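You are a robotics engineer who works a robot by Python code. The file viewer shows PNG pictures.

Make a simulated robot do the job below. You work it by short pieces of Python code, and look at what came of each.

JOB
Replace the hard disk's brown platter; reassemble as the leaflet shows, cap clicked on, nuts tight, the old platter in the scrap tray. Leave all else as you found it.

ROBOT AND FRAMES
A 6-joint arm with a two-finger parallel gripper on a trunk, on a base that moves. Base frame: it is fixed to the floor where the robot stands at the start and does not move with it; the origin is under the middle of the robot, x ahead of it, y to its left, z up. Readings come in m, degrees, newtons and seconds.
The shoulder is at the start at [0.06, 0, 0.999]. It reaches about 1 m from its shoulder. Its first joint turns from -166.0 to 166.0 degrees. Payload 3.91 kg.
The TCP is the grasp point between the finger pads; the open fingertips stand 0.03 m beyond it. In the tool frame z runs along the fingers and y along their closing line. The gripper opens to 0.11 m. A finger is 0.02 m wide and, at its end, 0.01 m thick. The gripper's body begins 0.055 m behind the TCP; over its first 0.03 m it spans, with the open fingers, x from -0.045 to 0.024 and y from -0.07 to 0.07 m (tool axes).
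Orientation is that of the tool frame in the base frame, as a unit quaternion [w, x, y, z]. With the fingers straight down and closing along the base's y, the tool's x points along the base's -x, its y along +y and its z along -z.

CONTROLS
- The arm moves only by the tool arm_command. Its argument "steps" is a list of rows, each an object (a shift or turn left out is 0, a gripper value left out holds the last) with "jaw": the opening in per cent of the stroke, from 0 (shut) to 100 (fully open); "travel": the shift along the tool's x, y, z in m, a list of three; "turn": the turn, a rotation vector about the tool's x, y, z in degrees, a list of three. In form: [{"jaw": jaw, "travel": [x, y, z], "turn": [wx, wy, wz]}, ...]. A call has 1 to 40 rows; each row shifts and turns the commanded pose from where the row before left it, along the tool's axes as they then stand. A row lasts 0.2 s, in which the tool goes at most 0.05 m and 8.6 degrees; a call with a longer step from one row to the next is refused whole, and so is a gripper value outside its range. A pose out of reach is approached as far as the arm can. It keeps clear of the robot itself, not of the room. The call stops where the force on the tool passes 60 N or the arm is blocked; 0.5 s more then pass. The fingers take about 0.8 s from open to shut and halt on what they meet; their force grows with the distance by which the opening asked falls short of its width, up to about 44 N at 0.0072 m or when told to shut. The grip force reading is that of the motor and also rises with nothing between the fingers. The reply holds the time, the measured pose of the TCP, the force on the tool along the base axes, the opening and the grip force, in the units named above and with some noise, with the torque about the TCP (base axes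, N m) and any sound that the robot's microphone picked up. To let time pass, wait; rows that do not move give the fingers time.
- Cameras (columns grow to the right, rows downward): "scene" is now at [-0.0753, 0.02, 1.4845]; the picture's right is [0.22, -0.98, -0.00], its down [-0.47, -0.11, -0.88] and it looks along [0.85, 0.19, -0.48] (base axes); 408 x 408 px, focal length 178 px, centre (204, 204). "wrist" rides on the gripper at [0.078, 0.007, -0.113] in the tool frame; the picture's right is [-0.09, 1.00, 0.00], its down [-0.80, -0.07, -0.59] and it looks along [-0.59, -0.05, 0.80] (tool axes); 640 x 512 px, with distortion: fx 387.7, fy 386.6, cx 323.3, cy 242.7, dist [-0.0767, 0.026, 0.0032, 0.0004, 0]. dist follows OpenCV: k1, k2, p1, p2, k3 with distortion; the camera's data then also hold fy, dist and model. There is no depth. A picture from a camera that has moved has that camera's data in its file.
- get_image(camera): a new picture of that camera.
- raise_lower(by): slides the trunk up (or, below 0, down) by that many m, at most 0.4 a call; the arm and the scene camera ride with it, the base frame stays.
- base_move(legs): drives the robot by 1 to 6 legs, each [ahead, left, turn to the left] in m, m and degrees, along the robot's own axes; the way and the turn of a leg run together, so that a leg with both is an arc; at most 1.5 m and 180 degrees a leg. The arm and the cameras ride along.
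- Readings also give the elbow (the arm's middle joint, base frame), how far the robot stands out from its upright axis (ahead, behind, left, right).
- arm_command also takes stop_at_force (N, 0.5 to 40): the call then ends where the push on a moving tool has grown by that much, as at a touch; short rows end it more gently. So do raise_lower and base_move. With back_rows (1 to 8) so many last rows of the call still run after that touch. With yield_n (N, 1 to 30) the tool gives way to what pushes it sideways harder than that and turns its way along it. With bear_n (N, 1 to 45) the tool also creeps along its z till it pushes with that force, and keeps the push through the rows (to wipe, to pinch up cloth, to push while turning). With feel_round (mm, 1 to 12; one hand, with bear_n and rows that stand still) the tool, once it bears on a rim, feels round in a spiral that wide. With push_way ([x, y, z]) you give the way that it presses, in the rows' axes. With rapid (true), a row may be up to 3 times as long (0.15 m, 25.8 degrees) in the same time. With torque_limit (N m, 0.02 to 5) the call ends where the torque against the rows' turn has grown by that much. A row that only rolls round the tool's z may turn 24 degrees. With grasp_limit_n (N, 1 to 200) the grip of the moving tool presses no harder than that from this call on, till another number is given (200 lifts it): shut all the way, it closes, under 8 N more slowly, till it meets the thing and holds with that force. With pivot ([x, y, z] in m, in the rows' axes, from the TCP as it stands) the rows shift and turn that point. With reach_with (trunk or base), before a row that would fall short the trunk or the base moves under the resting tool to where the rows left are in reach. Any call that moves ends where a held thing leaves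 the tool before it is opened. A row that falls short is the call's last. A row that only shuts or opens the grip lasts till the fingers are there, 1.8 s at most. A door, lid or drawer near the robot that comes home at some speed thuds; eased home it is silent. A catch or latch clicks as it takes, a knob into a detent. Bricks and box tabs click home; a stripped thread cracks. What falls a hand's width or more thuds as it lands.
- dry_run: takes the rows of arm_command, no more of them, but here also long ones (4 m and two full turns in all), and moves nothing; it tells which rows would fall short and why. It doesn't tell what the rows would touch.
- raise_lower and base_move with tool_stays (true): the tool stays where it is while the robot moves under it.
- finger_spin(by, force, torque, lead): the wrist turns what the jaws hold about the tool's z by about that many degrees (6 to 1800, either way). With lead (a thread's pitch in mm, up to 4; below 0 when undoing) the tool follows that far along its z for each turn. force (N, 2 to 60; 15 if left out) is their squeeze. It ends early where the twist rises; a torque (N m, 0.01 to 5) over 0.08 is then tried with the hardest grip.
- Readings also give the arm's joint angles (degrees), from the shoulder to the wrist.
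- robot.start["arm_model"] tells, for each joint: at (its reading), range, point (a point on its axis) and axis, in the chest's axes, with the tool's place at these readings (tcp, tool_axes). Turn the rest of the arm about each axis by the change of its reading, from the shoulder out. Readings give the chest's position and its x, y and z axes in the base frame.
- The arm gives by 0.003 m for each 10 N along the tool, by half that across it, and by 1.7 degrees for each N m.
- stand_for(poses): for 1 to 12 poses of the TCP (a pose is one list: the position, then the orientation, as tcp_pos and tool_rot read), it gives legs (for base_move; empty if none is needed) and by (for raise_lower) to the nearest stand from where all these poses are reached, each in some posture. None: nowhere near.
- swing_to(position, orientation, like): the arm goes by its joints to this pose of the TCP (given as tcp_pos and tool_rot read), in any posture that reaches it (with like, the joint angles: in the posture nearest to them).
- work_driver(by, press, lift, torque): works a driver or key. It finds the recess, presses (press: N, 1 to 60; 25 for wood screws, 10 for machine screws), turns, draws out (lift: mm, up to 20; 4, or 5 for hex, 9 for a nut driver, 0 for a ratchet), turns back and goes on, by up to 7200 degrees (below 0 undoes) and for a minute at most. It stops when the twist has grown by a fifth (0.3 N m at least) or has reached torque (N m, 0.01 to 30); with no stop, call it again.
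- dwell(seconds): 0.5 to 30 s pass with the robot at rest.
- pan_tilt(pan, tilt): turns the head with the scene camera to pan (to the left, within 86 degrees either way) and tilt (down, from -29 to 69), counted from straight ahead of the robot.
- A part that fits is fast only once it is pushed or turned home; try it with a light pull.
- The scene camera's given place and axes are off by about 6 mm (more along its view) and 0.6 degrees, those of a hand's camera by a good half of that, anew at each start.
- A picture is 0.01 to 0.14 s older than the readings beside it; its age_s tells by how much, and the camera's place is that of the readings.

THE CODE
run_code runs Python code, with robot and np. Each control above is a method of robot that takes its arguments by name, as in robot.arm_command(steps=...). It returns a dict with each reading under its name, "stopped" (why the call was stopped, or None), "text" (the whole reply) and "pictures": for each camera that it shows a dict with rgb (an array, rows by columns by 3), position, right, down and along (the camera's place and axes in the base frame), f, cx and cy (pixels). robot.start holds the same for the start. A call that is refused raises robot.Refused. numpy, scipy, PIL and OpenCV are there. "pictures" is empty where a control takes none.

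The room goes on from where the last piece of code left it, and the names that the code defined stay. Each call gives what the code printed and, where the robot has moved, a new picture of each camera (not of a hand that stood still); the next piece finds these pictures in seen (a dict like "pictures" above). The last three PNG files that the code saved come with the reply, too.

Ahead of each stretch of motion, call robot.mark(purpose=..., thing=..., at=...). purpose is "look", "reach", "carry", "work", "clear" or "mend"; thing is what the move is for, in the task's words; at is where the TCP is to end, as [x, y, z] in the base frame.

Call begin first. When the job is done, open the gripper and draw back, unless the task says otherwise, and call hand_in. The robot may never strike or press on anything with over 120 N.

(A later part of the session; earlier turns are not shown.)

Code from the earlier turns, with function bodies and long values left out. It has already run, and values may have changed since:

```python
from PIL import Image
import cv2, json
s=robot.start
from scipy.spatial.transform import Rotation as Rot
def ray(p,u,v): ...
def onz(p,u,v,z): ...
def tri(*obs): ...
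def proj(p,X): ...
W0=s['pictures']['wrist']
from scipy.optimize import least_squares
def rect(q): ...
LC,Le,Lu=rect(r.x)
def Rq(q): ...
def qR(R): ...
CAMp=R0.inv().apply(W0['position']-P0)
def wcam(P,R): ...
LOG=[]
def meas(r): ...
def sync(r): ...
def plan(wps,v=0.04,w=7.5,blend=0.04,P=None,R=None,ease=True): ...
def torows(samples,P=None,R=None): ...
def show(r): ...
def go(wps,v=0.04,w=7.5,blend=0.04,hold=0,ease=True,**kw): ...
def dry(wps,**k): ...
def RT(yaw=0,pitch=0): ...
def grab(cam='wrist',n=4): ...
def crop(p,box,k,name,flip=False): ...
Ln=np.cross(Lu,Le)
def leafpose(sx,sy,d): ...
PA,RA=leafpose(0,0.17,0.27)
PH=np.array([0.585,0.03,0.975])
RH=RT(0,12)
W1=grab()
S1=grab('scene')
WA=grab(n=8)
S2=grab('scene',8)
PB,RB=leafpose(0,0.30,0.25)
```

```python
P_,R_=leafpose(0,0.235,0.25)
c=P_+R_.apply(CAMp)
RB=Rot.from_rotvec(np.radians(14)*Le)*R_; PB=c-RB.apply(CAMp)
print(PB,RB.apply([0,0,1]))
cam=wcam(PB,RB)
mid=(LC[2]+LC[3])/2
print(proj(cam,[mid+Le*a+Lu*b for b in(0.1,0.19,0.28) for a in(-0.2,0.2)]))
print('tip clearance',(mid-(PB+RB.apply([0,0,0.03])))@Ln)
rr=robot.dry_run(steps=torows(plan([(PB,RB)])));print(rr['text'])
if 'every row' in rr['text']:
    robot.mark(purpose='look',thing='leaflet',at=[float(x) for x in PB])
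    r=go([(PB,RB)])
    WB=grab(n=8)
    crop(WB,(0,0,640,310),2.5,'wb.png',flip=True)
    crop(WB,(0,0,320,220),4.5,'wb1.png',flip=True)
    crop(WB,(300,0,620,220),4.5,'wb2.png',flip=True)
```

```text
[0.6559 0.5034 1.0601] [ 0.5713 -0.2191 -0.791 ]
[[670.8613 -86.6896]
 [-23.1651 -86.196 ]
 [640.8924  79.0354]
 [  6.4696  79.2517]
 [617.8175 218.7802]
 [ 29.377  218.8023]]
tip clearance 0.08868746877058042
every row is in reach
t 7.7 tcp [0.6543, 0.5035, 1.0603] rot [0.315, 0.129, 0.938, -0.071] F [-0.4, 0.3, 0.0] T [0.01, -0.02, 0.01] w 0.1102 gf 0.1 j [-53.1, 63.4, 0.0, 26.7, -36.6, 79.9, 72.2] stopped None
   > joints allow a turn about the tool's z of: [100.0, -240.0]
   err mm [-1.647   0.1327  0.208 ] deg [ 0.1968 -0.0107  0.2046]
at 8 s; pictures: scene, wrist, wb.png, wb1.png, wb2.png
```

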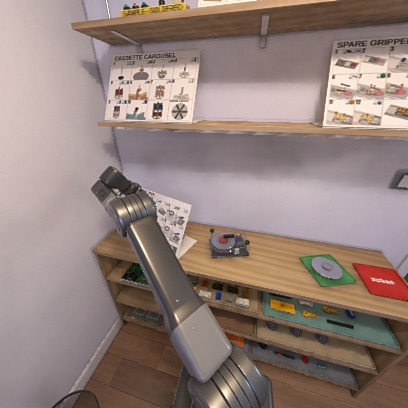

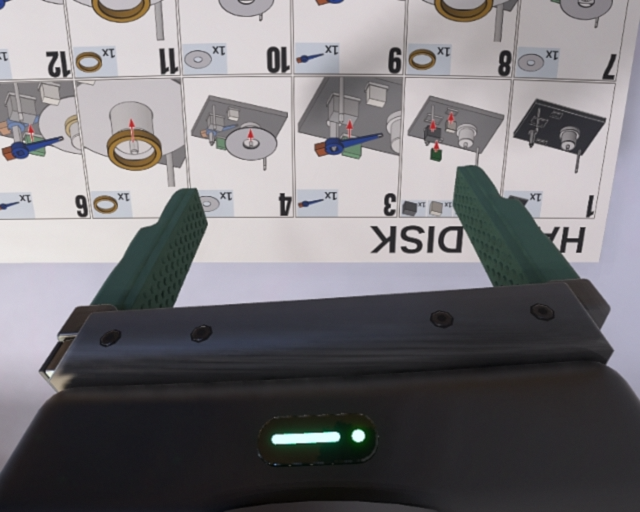

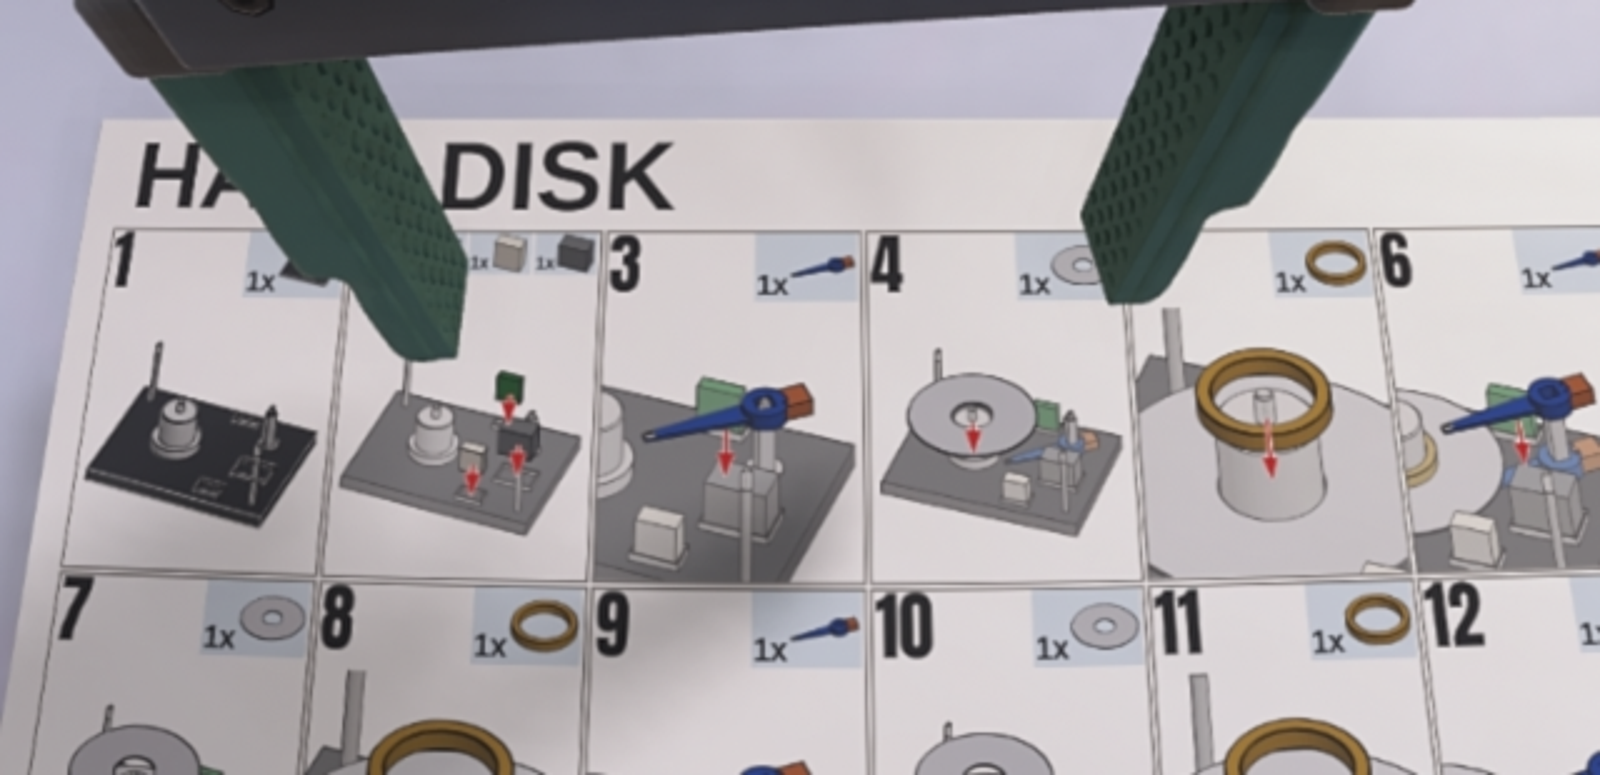

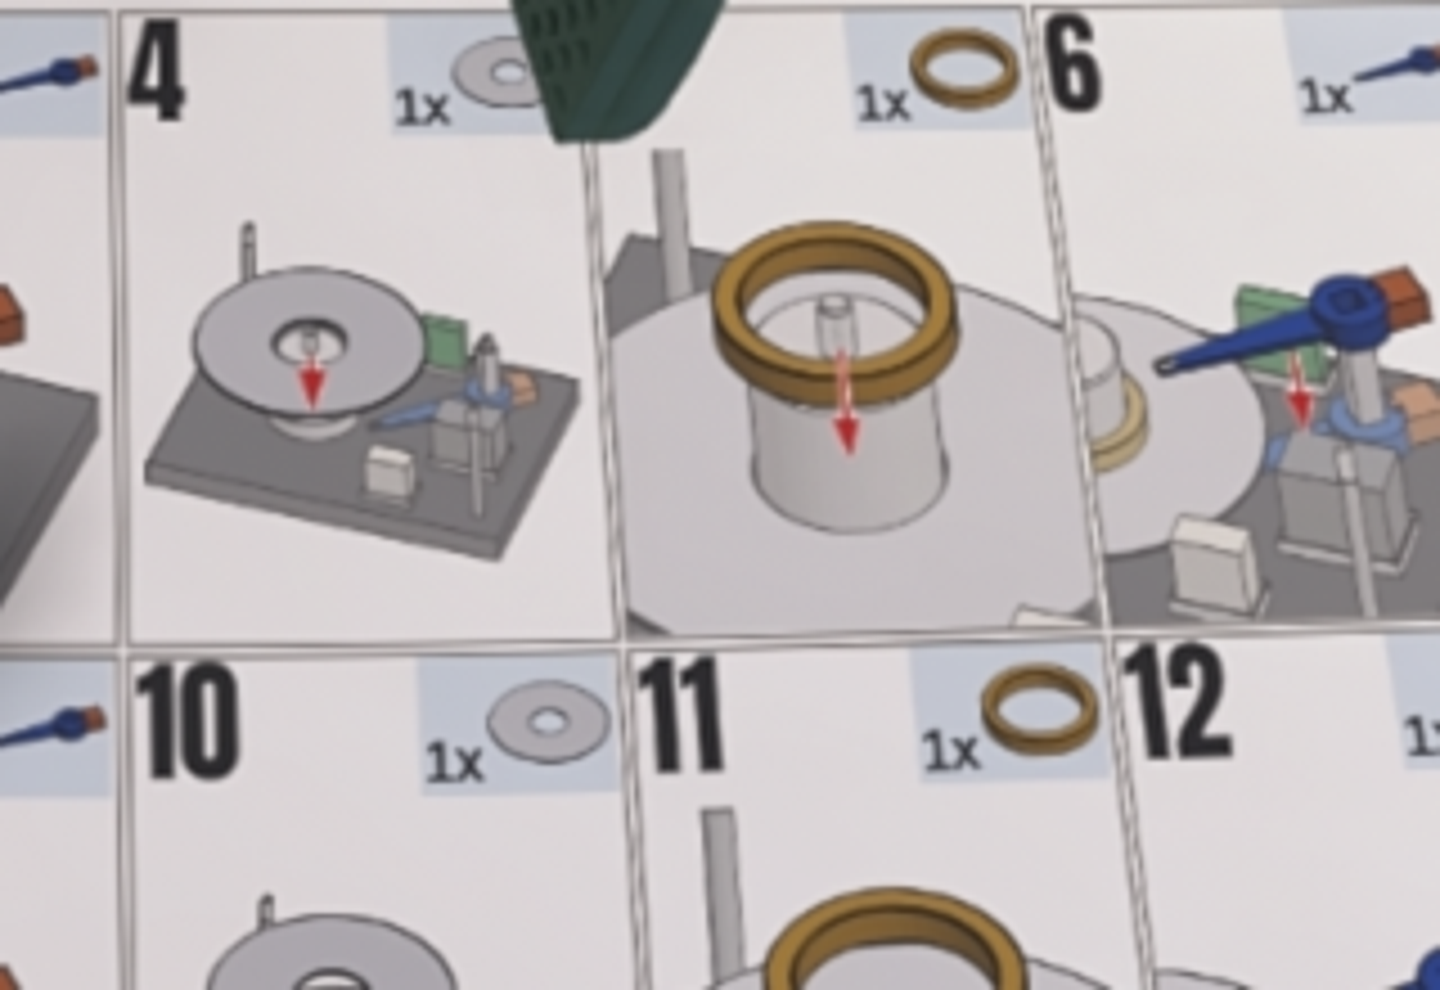

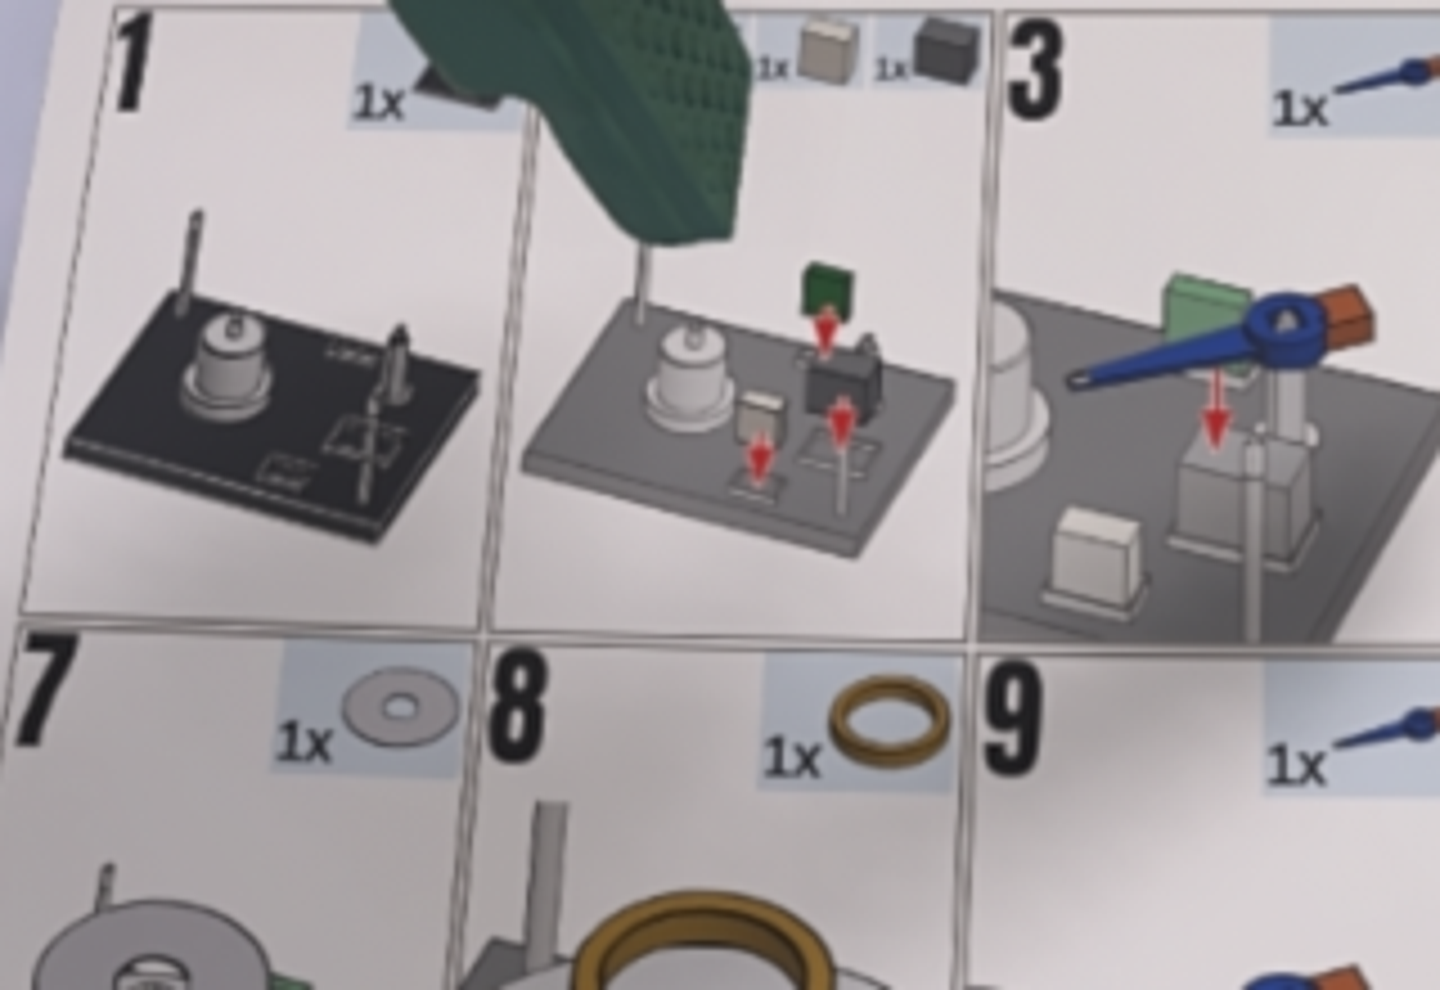

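```python
def f1(x,y): return 540-x/3-0.5,300-y/3-0.5   # from w1.png
def fs(x,y): return 190+x/6-0.5,200+y/6-0.5
def fa(x,y): return 640-x/2.5-0.5,310-y/2.5-0.5
print('leaflet corner 3/4/9/10',tri((WA,*fa(858,96)),(WB,*fa(867,586))))
print('leaflet corner 2/3/8/9',tri((WA,*fa(614,95)),(WB,*fa(590,583))))
print('leaflet corner 4/5/10/11',tri((WA,*fa(1100,97)),(WB,*fa(1147,581))))
for n,a,b in [('nutR',(934,255),(344,252)),('red',(430,292),(199,235)),('cap',(695,133),(291,204)),('FL',(268,752),(135,351)),('FR',(968,482),(354,337))]:
    print(n,tri((W1,*f1(*a)),(S2,*fs(*b))))
for z in(0.80,0.82,0.84):
    a=onz(W1,*f1(197,400),z);b=onz(W1,*f1(679,310),z);print(z,a,b,np.linalg.norm(a-b))
for z in(0.77,0.78,0.79):
    a=onz(W1,*f1(268,752),z);b=onz(W1,*f1(968,482),z);print(z,a,b,np.linalg.norm(a-b))
    print(onz(WA,*fa(123,720),z),onz(WA,*fa(1578,730),z),np.linalg.norm(onz(WA,*fa(123,720),z)-onz(WA,*fa(1578,730),z)))
crop(W1,(290,70,490,260),6,'w1.png',flip=True)
```

```text
leaflet corner 3/4/9/10 (array([0.7177, 0.4593, 0.9312]), [0.0002, 0.0002])
leaflet corner 2/3/8/9 (array([0.7445, 0.5257, 0.9305]), [0.0001, 0.0001])
leaflet corner 4/5/10/11 (array([0.6923, 0.3918, 0.9312]), [0.0009, 0.0009])
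nutR (array([ 0.65  , -0.0355,  0.8868]), [0.0024, 0.0024])
red (array([0.7234, 0.0899, 0.8149]), [0.0051, 0.0051])
cap (array([0.6721, 0.0131, 0.9096]), [0.0002, 0.0002])
FL (array([0.6069, 0.1303, 0.7723]), [0.0037, 0.0037])
FR (array([ 0.6484, -0.0567,  0.7965]), [0.0043, 0.0043])
0.8 [0.6974 0.1538 0.8   ] [0.7188 0.0112 0.8   ] 0.14416132593799752
0.82 [0.6815 0.1451 0.82  ] [0.7013 0.0131 0.82  ] 0.13343902575666639
0.84 [0.6656 0.1364 0.84  ] [0.6838 0.015  0.84  ] 0.12271672557533524
0.77 [0.6063 0.1273 0.77  ] [ 0.6681 -0.0701  0.77  ] 0.2068815157783527
[0.7031 0.6997 0.77  ] [0.5452 0.2921 0.77  ] 0.43714521321174976
0.78 [0.6022 0.1243 0.78  ] [ 0.6619 -0.0666  0.78  ] 0.1999600866790435
[0.6954 0.6951 0.78  ] [0.5431 0.3018 0.78  ] 0.42172018804549166
0.79 [0.5981 0.1213 0.79  ] [ 0.6557 -0.063   0.79  ] 0.1930386575797343
[0.6878 0.6905 0.79  ] [0.541  0.3116 0.79  ] 0.40629516287923384
at 8 s; pictures: w1.png
```

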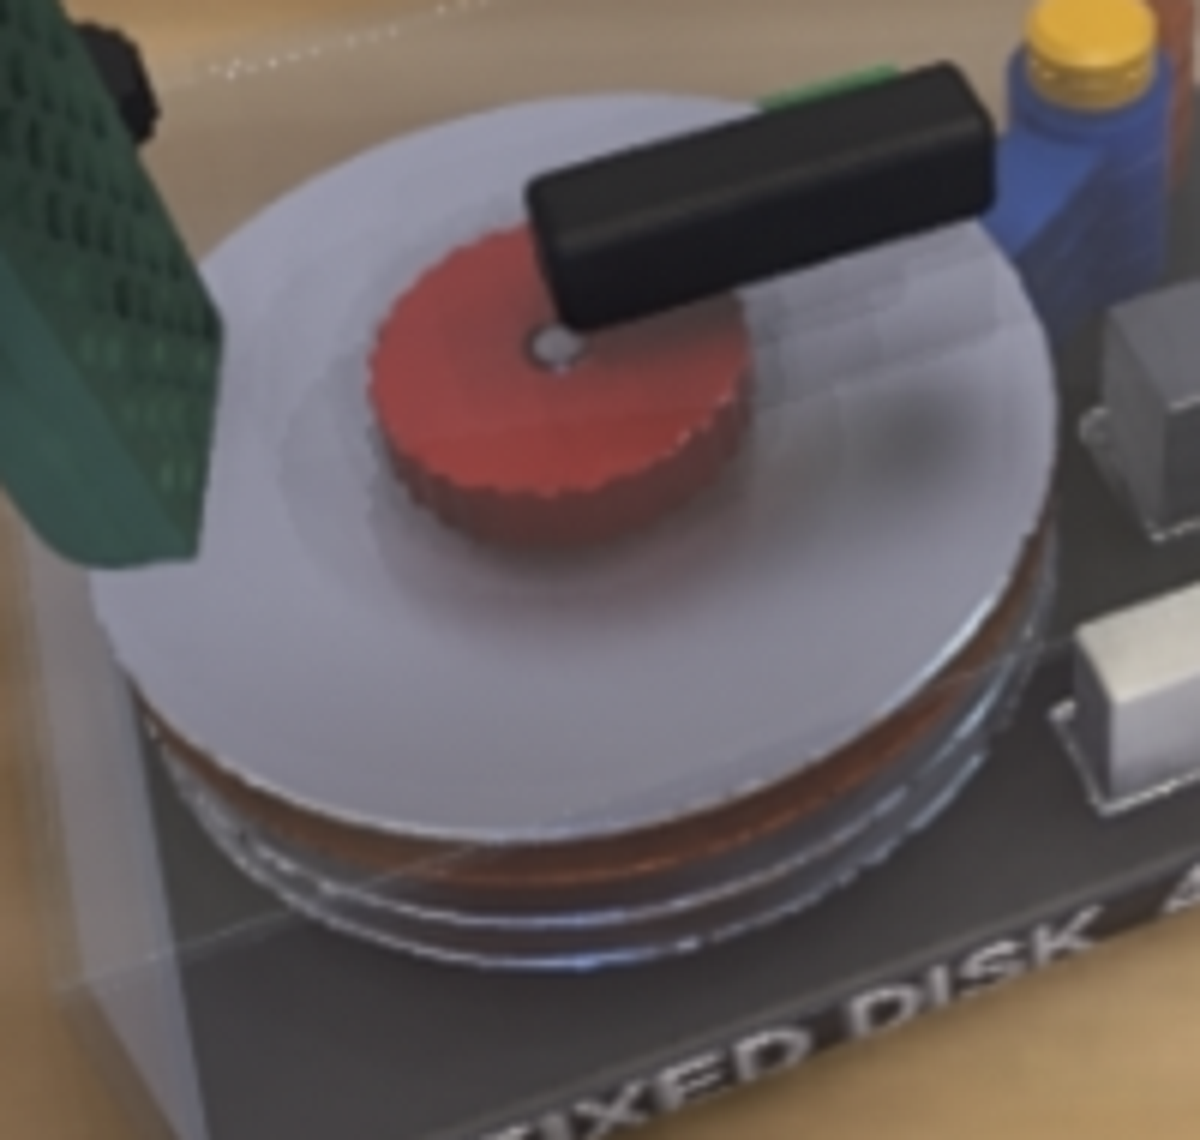

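```python
print('nutL',onz(W1,470,245,0.86),onz(S2,*fs(132,185),0.86),'nutR',onz(W1,*f1(934,255),0.86))
LBR=np.array([0.543,0.302,0.78])
def handpts(w=0.11):
    pts=[]
    def box(x0,x1,y0,y1,z0,z1):
        for x in np.linspace(x0,x1,4):
            for y in np.linspace(y0,y1,5):
                for z in np.linspace(z0,z1,4): pts.append([x,y,z])
    box(-.01,.01,w/2,w/2+.015,-.055,.03);box(-.01,.01,-w/2-.015,-w/2,-.055,.03)
    box(-.045,.024,-.07,.07,-.085,-.055);box(-.05,.045,-.07,.07,-.14,-.085);box(.05,.10,-.025,.035,-.14,-.10)
    box(-.05,.05,-.05,.05,-.27,-.14)
    return np.array(pts)
HP=handpts()
def leafdist(P,R,H=None):
    X=P+R.apply(HP if H is None else H)-LBR
    a=np.clip(X@-Le,0,.42);b=np.clip(X@Lu,0,.297)
    return np.linalg.norm(X-np.outer(a,-Le)-np.outer(b,Lu),axis=1).min()
PV=np.array([0.555,0.15,0.945]);RV=RT(-22,24)
wp=[(np.array([0.53,0.33,1.02]),RT(-22,30)),(PV,RV)]
sm=plan(wp,blend=0.1);print([round(leafdist(p,r),3) for p,r,j in sm])
print(proj(wcam(PV,RV),[[0.606,0.127,0.78],[0.662,-0.067,0.78],[0.70,0.085,0.83],[0.75,0.15,0.86],[0.66,-0.04,0.86]]))
print(robot.dry_run(steps=torows(sm))['text'])
```

```text
nutL [0.7322 0.1408 0.86  ] [0.7315 0.1615 0.86  ] nutR [ 0.6778 -0.0482  0.86  ]
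[np.float64(0.079), np.float64(0.084), np.float64(0.09), np.float64(0.095), np.float64(0.096), np.float64(0.09), np.float64(0.08), np.float64(0.064), np.float64(0.044), np.float64(0.035), np.float64(0.056), np.float64(0.068)]
[[319.7703  73.7587]
 [172.8163 196.629 ]
 [327.8317 213.8438]
 [422.586  250.1654]
 [179.4395 260.657 ]]
every row is in reach
at 8 s; pictures: scene, wrist
```

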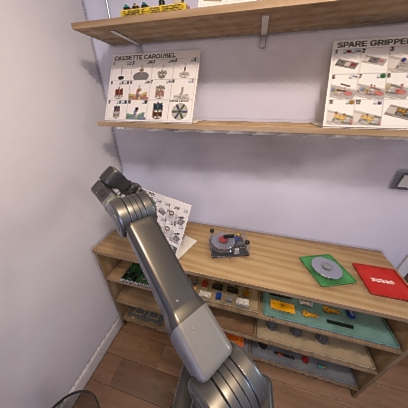

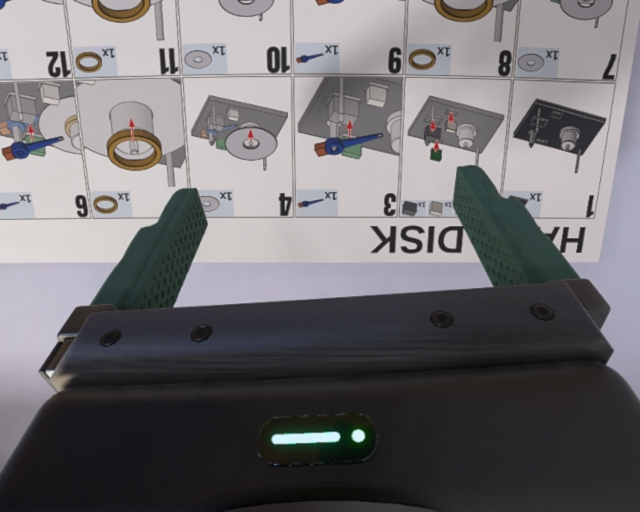

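```python
PV=np.array([0.56,0.13,0.935]);RV=RT(-18,34)
wp=[(np.array([0.50,0.31,1.02]),RT(-20,34)),(PV,RV)]
sm=plan(wp,blend=0.1);print([round(float(leafdist(p,r)),3) for p,r,j in sm])
print(proj(wcam(PV,RV),[[0.606,0.127,0.78],[0.662,-0.067,0.78],[0.70,0.085,0.83],[0.735,0.145,0.86],[0.678,-0.048,0.86]]))
robot.mark(purpose='reach',thing='cover nuts of the hard disk',at=[float(x) for x in PV])
r=go(wp,blend=0.1)
W2=grab(n=8)
crop(W2,(130,0,490,300),4,'w2.png',flip=True)
```

```text
[0.08, 0.087, 0.094, 0.101, 0.108, 0.111, 0.104, 0.089, 0.068, 0.048, 0.05, 0.074, 0.085]
[[336.6277  22.9053]
 [157.9343 149.3001]
 [332.2369 176.7936]
 [419.3043 211.9859]
 [179.1644 232.7279]]
t 10.8 tcp [0.5592, 0.1304, 0.9345] rot [0.286, 0.151, 0.945, -0.047] F [-0.5, 0.8, 0.4] T [0.02, 0.01, -0.01] w 0.1102 gf 0.1 j [-27.0, 33.6, 0.0, 108.6, -63.1, 26.3, 100.5] stopped None
   > joints allow a turn about the tool's z of: [70.0, -270.0]
   err mm [-0.8  0.4 -0.5] deg [-0.0404  0.3299 -0.1999]
at 11 s; pictures: scene, wrist, w2.png
```

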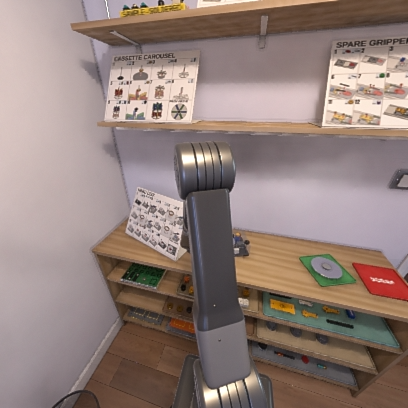

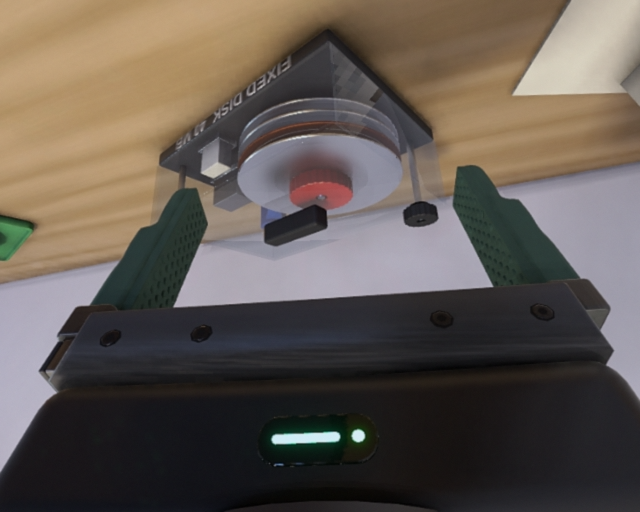

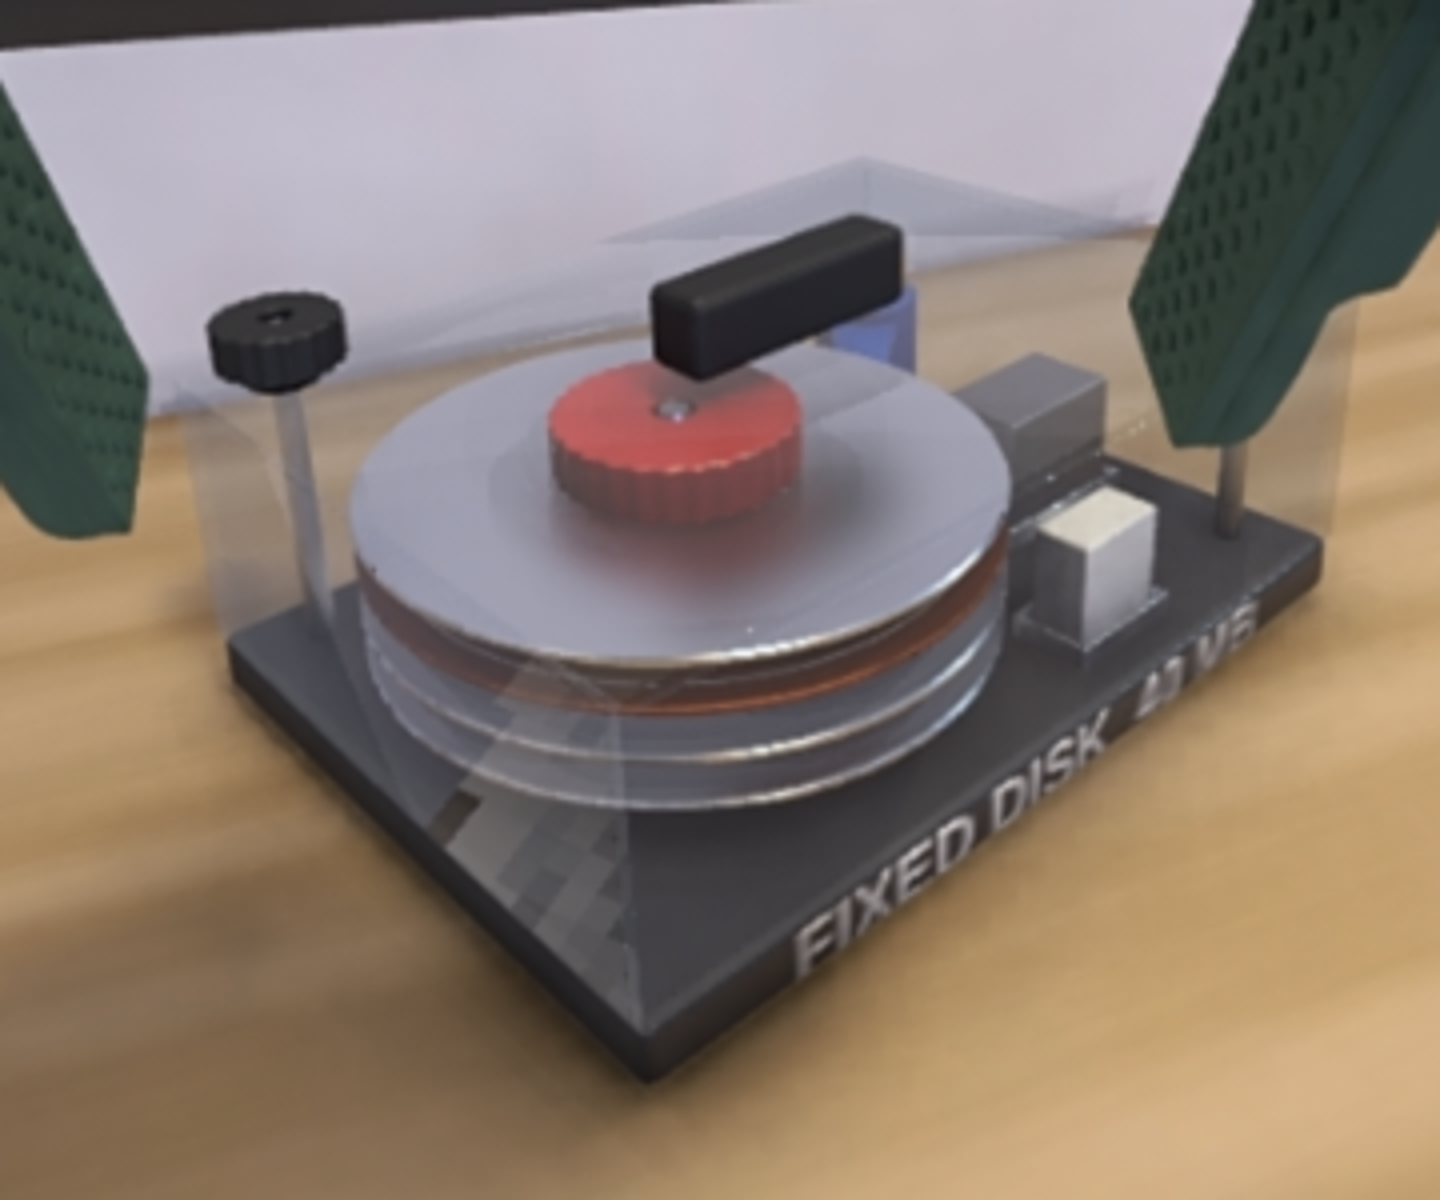

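```python
def f2(x,y): return 490-x/4-0.5,300-y/4-0.5
for n,a,b in [('redstud',(429,292),(675,410)),('FLbot',(268,754),(650,1083)),('FLtop',(258,735),(646,1035)),('FRbot',(967,483),(1320,582)),('FRtop',(970,462),(1322,540)),('studRbase',(898,437),(1228,535)),
   ('whiteTopFL',(702,470),(1088,549)),('whiteTopFR',(789,440),(1155,505)),('whiteTopBR',(768,406),(1108,486)),('handleFLbot',(437,286),(700,381)),('greyTopBR',(808,243),(1037,352)),('coverBR',(752,22),(862,156)),('coverFL',(180,615),(612,700))]:
    print(n,*tri((W1,*f1(*a)),(W2,*f2(*b))))
print('leaflet stand corner',*tri((W1,549,165),(W2,513,94)))
def circ(c,r,n=180):
    t=np.linspace(0,2*np.pi,n,endpoint=False);return np.array(c)+r*np.stack([np.cos(t),np.sin(t),0*t],1)
def fitcirc(obs,x0,fix=None):
    def res(q):
        q=np.array(q)
        if fix: 
            for k,v in fix.items(): q[k]=v
        out=[]
        for p,pts in obs:
            C=proj(p,circ(q[:3],q[3],720))
            for u in pts:
                d=np.linalg.norm(C-np.array(u),axis=1);i=d.argmin();t=C[(i+1)%720]-C[i-1];t/=np.linalg.norm(t)
                e=np.array(u)-C[i];out.append(t[0]*e[1]-t[1]*e[0])
        return np.array(out)
    r=least_squares(res,x0,x_scale=0.001,diff_step=1e-5);q=r.x.copy()
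    if fix:
        for k,v in fix.items(): q[k]=v
    return q,np.round(r.fun,1)
def f1b(x,y): return 490-x/6-0.5,260-y/6-0.5
o1=[f1b(*p) for p in[(200,263),(400,135),(620,93),(1020,275),(1057,400),(1030,540),(900,690),(700,798),(500,832),(300,800),(130,675),(92,580)]]
o2=[f2(*p) for p in[(350,515),(385,435),(470,370),(570,342),(900,367),(975,415),(1010,480),(975,555),(870,622),(660,658),(480,635),(390,585)]]
print(fitcirc([(W1,o1),(W2,o2)],[0.69,0.08,0.83,0.065]))
```

```text
redstud [0.6878 0.0789 0.8498] [0.0002, 0.0002]
FLbot [0.5999 0.1228 0.7855] [0.0005, 0.0005]
FLtop [0.6005 0.1228 0.7951] [0.0003, 0.0003]
FRbot [ 0.6597 -0.0647  0.7838] [0.0004, 0.0004]
FRtop [ 0.6591 -0.0632  0.7954] [0.0005, 0.0005]
studRbase [ 0.6688 -0.0449  0.7968] [0.0007, 0.0007]
whiteTopFL [0.6451 0.0133 0.8237] [0.0001, 0.0001]
whiteTopFR [ 0.6531 -0.0096  0.8225] [0.0004, 0.0004]
whiteTopBR [ 0.6639 -0.006   0.8225] [0.0002, 0.0002]
handleFLbot [0.6826 0.0756 0.8574] [0.0003, 0.0003]
greyTopBR [ 0.718  -0.0264  0.8265] [0.0003, 0.0003]
coverBR [ 0.7887 -0.019   0.8573] [0.0008, 0.0008]
coverFL [0.6005 0.1236 0.8557] [0.0011, 0.0011]
leaflet stand corner [0.7139 0.2317 0.7846] [0.0, 0.0]
(array([0.6877, 0.0788, 0.8379, 0.0633]), array([-1.1, -0.9, -1.2, -0. ,  0.5,  1.1, -0.3, -0.3,  0. ,  0.5,  0.5, -0.7,  0.3,  0. ,  2.1,  1.3, -0.2, -0.7, -0.2, -0.6, -0.1, -0.5,  0.5,  0.2]))
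at 11 s; pictures: none, as the robot has not moved
```

```python
rs=[robot.get_image(camera='wrist') for _ in range(8)]
print(rs[0].keys())
for q in rs:
    p=q['pictures']['wrist']
    if 'tcp_pos' in q:
        P,R=meas(q); print(P,q['tool_rot'],p['position'],R.inv().apply(p['position']-P),R.inv().apply(p['along']))
    else: print(p['position'],p['along'])
for r_,W in zip(LOG,[W1,WA,WB,W2]):
    P,R=meas(r_);print(R.inv().apply(W['position']-P),R.inv().apply(W['along']),R.inv().apply(W['right']))
ZT=0.784
print('green',[onz(S2,*fs(*p),ZT+0.004) for p in[(655,347),(835,325),(997,492),(790,520)]])
print('green W2',onz(W2,33,223,ZT+.004),'W0',onz(W0,232,248,ZT+.004))
print('newplatter',onz(S2,*fs(820,400),ZT+0.02))
print('red',[onz(S2,*fs(*p),ZT+0.004) for p in[(975,380),(1222,412),(1085,565)]],onz(W0,55,268,ZT+.004))
print('front edge',onz(W0,100,194,ZT),onz(W0,330,181,ZT),onz(W0,600,168,ZT))
print('back edge',onz(W1,50,293,ZT),onz(W1,400,278,ZT),onz(W2,50,274,ZT),onz(W2,600,172,ZT))
print('nutL',onz(W2,*f2(276,316),0.871),'nutR',onz(W1,*f1(933,254),0.870))
```

```text
dict_keys(['stopped', 'text', 'taken', 'pictures'])
[0.4394 0.1769 0.9842] [ 0.8749 -0.344  -0.3408]
[0.4394 0.1769 0.9842] [ 0.8749 -0.344  -0.3408]
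[0.4394 0.1769 0.9842] [ 0.8749 -0.344  -0.3408]
[0.4394 0.1769 0.9842] [ 0.8749 -0.344  -0.3408]
[0.4394 0.1769 0.9842] [ 0.8749 -0.344  -0.3408]
[0.4394 0.1769 0.9842] [ 0.8749 -0.344  -0.3408]
[0.4394 0.1769 0.9842] [ 0.8749 -0.344  -0.3408]
[0.4394 0.1769 0.9842] [ 0.8749 -0.344  -0.3408]
[ 0.078   0.0069 -0.1124] [-0.5919 -0.0537  0.8041] [-0.0896  0.996   0.0005]
[ 0.0786  0.0065 -0.1116] [-0.592  -0.0515  0.8042] [-0.088   0.9961 -0.001 ]
[ 0.0779  0.0072 -0.1132] [-0.5925 -0.0523  0.8038] [-0.0875  0.9962  0.0004]
[ 0.0792  0.0066 -0.1126] [-0.5917 -0.0527  0.8044] [-0.0897  0.9959 -0.0008]
green [array([ 0.6995, -0.3109,  0.788 ]), array([ 0.7639, -0.4745,  0.788 ]), array([ 0.5988, -0.5286,  0.788 ]), array([ 0.5379, -0.368 ,  0.788 ])]
green W2 [ 0.6957 -0.3039  0.788 ] W0 [ 0.5378 -0.3814  0.788 ]
newplatter [ 0.6495 -0.4199  0.804 ]
red [array([ 0.7193, -0.5659,  0.788 ]), array([ 0.7258, -0.7464,  0.788 ]), array([ 0.5447, -0.5591,  0.788 ])] [ 0.5459 -0.5645  0.788 ]
front edge [ 0.472 -0.485  0.784] [ 0.4789 -0.2856  0.784 ] [ 0.4844 -0.0589  0.784 ]
back edge [ 0.8626 -0.3528  0.784 ] [0.8773 0.1026 0.784 ] [ 0.8553 -0.5143  0.784 ] [0.8933 0.3306 0.784 ]
nutL [0.7212 0.1469 0.871 ] nutR [ 0.6689 -0.044   0.87  ]
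at 11 s; pictures: none, as the robot has not moved
```

```python
CAMp=np.array([0.0784,0.0067,-0.1125])
Ms=[meas(r_)[1].inv().as_matrix()@np.stack([W['right'],W['down'],W['along']],1) for r_,W in zip(LOG+[s],[W1,WA,WB,W2,W0])]
CAMR=Rot.from_matrix(np.array(Ms)).mean().as_matrix();print(CAMR)
def toolpose(p):
    M=np.stack([p['right'],p['down'],p['along']],1)
    R=Rot.from_matrix(M@CAMR.T);return np.array(p['position'])-R.apply(CAMp),R
def now(): return toolpose(robot.get_image(camera='wrist')['pictures']['wrist'])
tc=wcam(np.zeros(3),Rot.identity())
F=[[sx*.01,sy*.055,.03] for sy in(-1,1) for sx in(1,-1)]
uv=proj(tc,F);print(uv)
def overlay(p,box,k,name,pts=(),curves=(),flip=False,grid=False):
    x0,y0,x1,y1=box
    I=np.array(Image.fromarray(p['rgb'][y0:y1,x0:x1]).resize((int((x1-x0)*k),int((y1-y0)*k)),Image.BICUBIC))
    T=lambda u:((np.atleast_2d(u)+0.5-[x0,y0])*k-0.5)
    for c in curves:
        for u in T(c): cv2.circle(I,(int(round(u[0])),int(round(u[1]))),1,(0,255,0),-1)
    for u in (T(pts) if len(pts) else []): cv2.drawMarker(I,(int(round(u[0])),int(round(u[1]))),(255,0,0),cv2.MARKER_CROSS,12,1)
    if flip: I=I[::-1,::-1]
    if name: Image.fromarray(np.ascontiguousarray(I)).save(name)
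    return I
a=overlay(WB,(150,160,230,250),8,None,uv);b=overlay(W2,(430,140,510,230),8,None,uv)
a=overlay(W1,(150,160,230,250),8,None,uv)
Image.fromarray(np.hstack([a,b])).save('f.png')
print(now())
```

```text
[[-0.0886 -0.8009 -0.5922]
 [ 0.9961 -0.0715 -0.0523]
 [-0.0005 -0.5945  0.8041]]
[[189.1269 181.3011]
 [201.9681 221.3958]
 [458.9205 159.4398]
 [453.7861 202.3843]]
(array([0.5585, 0.1305, 0.934 ]), Rotation.from_matrix(array([[-0.7907,  0.3131,  0.5261],
                            [ 0.2597,  0.9497, -0.1748],
                            [-0.5544, -0.0016, -0.8323]])))
at 11 s; pictures: f.png
```

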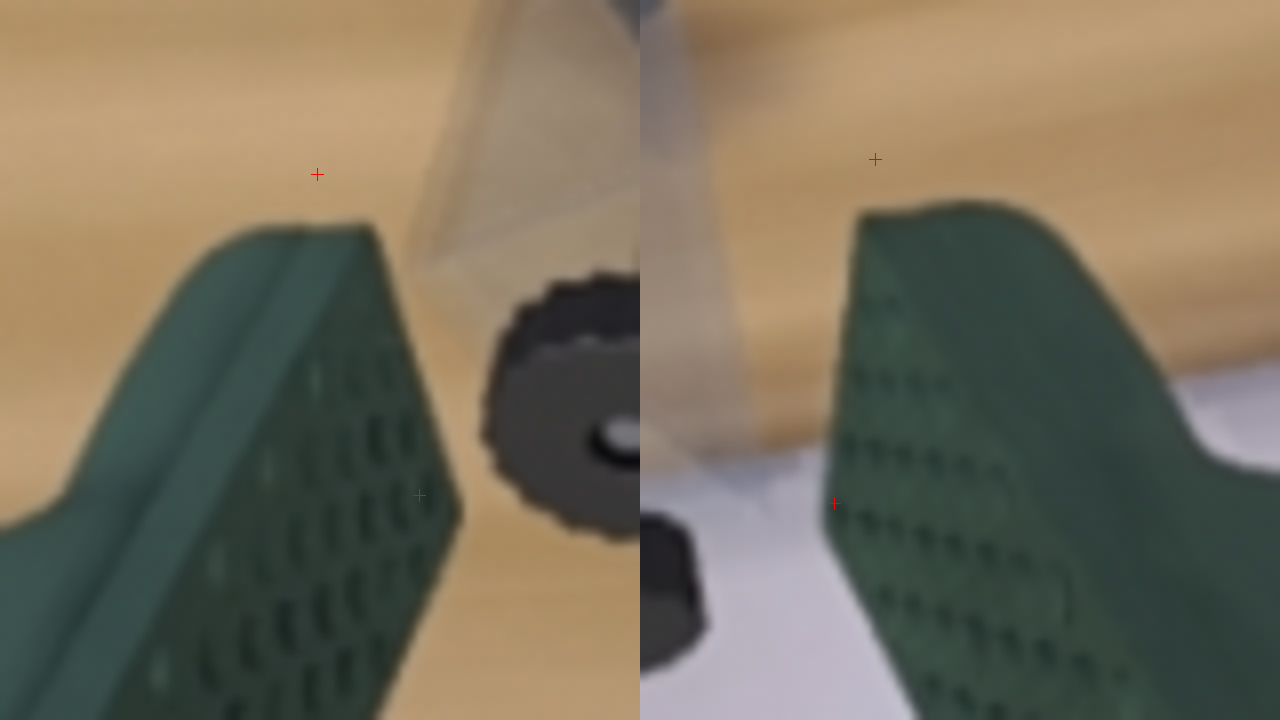

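```python
NL=np.array([0.7212,0.1469,0.871]);NR=np.array([0.6689,-0.044,0.870])
RN=RT(40,0)
wp=[(np.array([0.66,0.125,0.955]),RT(15,10),60),(NL+[0,0,0.058],RN,36)]
sm=plan(wp,blend=0.05);print([round(float(leafdist(p,r)),3) for p,r,j in sm])
print([round(float(leafdist(NL+[0,0,0.02],RT(y))),3) for y in range(-90,181,30)])
robot.mark(purpose='reach',thing='left cover nut',at=[float(x) for x in NL+[0,0,0.02]])
r=go(wp,blend=0.05,hold=1)
W3=grab(n=6);print(toolpose(W3))
crop(W3,(120,0,480,300),4,'w3.png')
```

```text
[0.081, 0.075, 0.066, 0.058, 0.051, 0.042, 0.037, 0.034, 0.036, 0.038]
[0.017, 0.012, 0.031, 0.034, 0.04, 0.026, 0.053, 0.06, 0.037, 0.034]
t 13.3 tcp [0.7199, 0.1478, 0.9284] rot [-0.002, -0.342, 0.94, 0.0] F [-0.6, -0.4, 0.2] T [0.01, 0.0, 0.03] w 0.0398 gf 0.1 j [-18.2, 57.4, 0.0, 46.9, -0.1, 75.7, -21.9] stopped None
   > joints allow a turn about the tool's z of: [190.0, -150.0]
   err mm [-1.3  0.9 -0.6] deg [-0.0784  0.2153 -0.0142]
(array([0.7203, 0.1458, 0.9299]), Rotation.from_matrix(array([[-0.7657, -0.6431, -0.0009],
                            [-0.6431,  0.7657, -0.0024],
                            [ 0.0023, -0.0013, -1.    ]])))
at 13 s; pictures: scene, wrist, w3.png
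```

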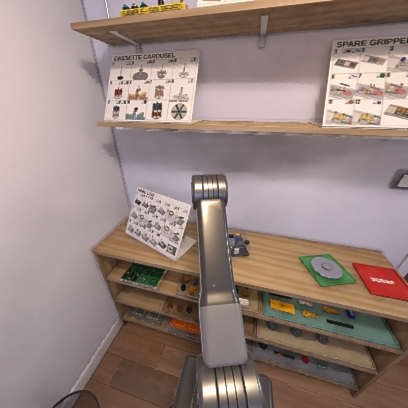

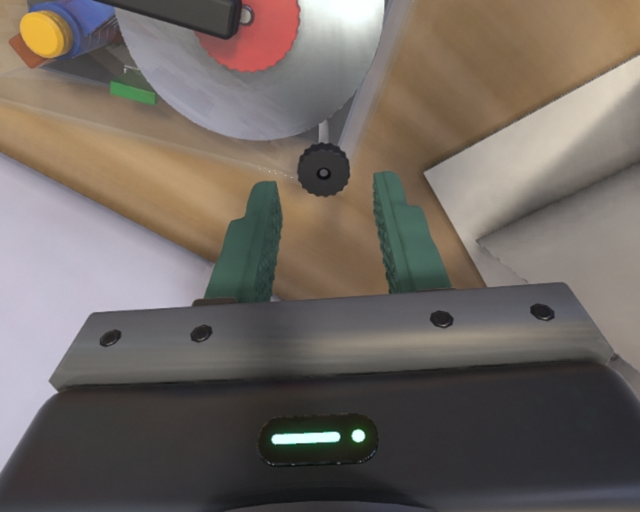

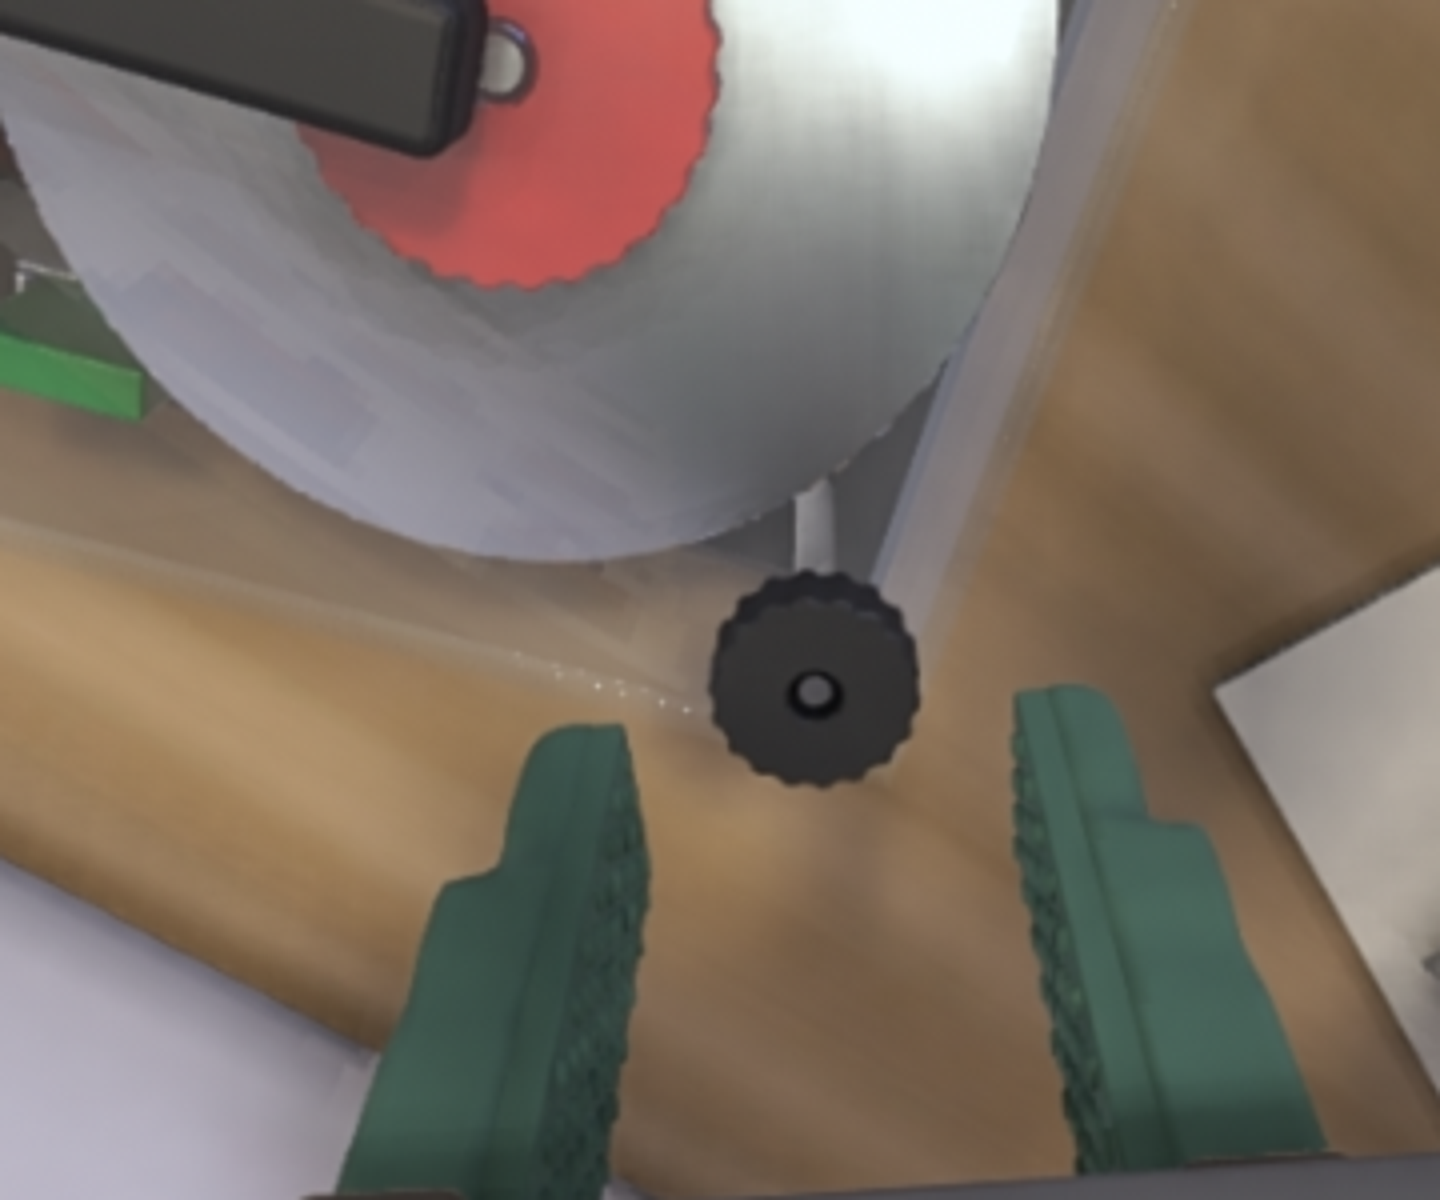

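```python
print(r['text'])
for r_ in LOG:
    p=r_['pictures'].get('wrist')
    P,R=meas(r_)
    if p is not None:
        Pc,Rc=toolpose(p);print(P,Pc,(Pc-P)*1000,np.degrees((Rc*R.inv()).as_rotvec()),p['age_s'])
def f3(x,y): return 120+x/4-0.5,y/4-0.5
VIEWS={'W1':W1,'W2':W2,'W3':W3}
OBS={}
def ob(n,view,uv,sig=0.5): OBS.setdefault(n,[]).append((view,np.array(uv,float),sig))
for n,a,b in [('redstud',(429,292),(675,410)),('FLbot',(268,754),(650,1083)),('FLtop',(258,735),(646,1035)),('FRbot',(967,483),(1320,582)),('FRtop',(970,462),(1322,540)),
   ('whiteTopFL',(702,470),(1088,549)),('whiteTopFR',(789,440),(1155,505)),('whiteTopBR',(768,406),(1108,486)),('greyTopBR',(808,243),(1037,352)),('coverBR',(752,22),(862,156))]:
    ob(n,'W1',f1(*a),0.8);ob(n,'W2',f2(*b),0.8)
ob('redstud','W3',f3(500,63),0.7)
ob('nutL','W2',f2(276,315));ob('nutL','W3',f3(815,694))
ob('stand','W3',f3(1214,690))
a=overlay(W1,(535,150,565,180),16,None);b=overlay(W2,(500,80,530,110),16,None);c=overlay(W1,(293,238,323,268),16,None)
d=overlay(W3,(15,5,75,65),8,None)
Image.fromarray(np.vstack([np.hstack([a,b]),np.hstack([c,d])])).save('f.png')
```

```text
t: 13.3
tcp_pos: [0.7199, 0.1478, 0.9284]
tool_rot: [-0.002, -0.342, 0.94, 0.0]
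ft_force: [-0.6, -0.4, 0.2]
ft_torque: [0.01, 0.0, 0.03]
gripper_width: 0.0398
grasp_force: 0.1
joint angles: [-18.2, 57.4, 0.0, 46.9, -0.1, 75.7, -21.9]
elbow: [0.3778, 0.1067, 1.2742]
joints allow a turn about the tool's z of: [190.0, -150.0]
trunk travel left (down, up): [-0.414, 0.126]
robot x, y, heading: [-0.0001, -0.0025, 0.1]
stands out: [0.775, 0.28, 0.28, 0.28]
chest position: [0.0011, 0.0005, 0.9987]
chest axes: [[1.0, 0.0, -0.0018], [0.0, 1.0, -0.0007], [0.0018, 0.0007, 1.0]]
head pan, tilt: [12.7, 28.9]
at 13 s; pictures: f.png
```

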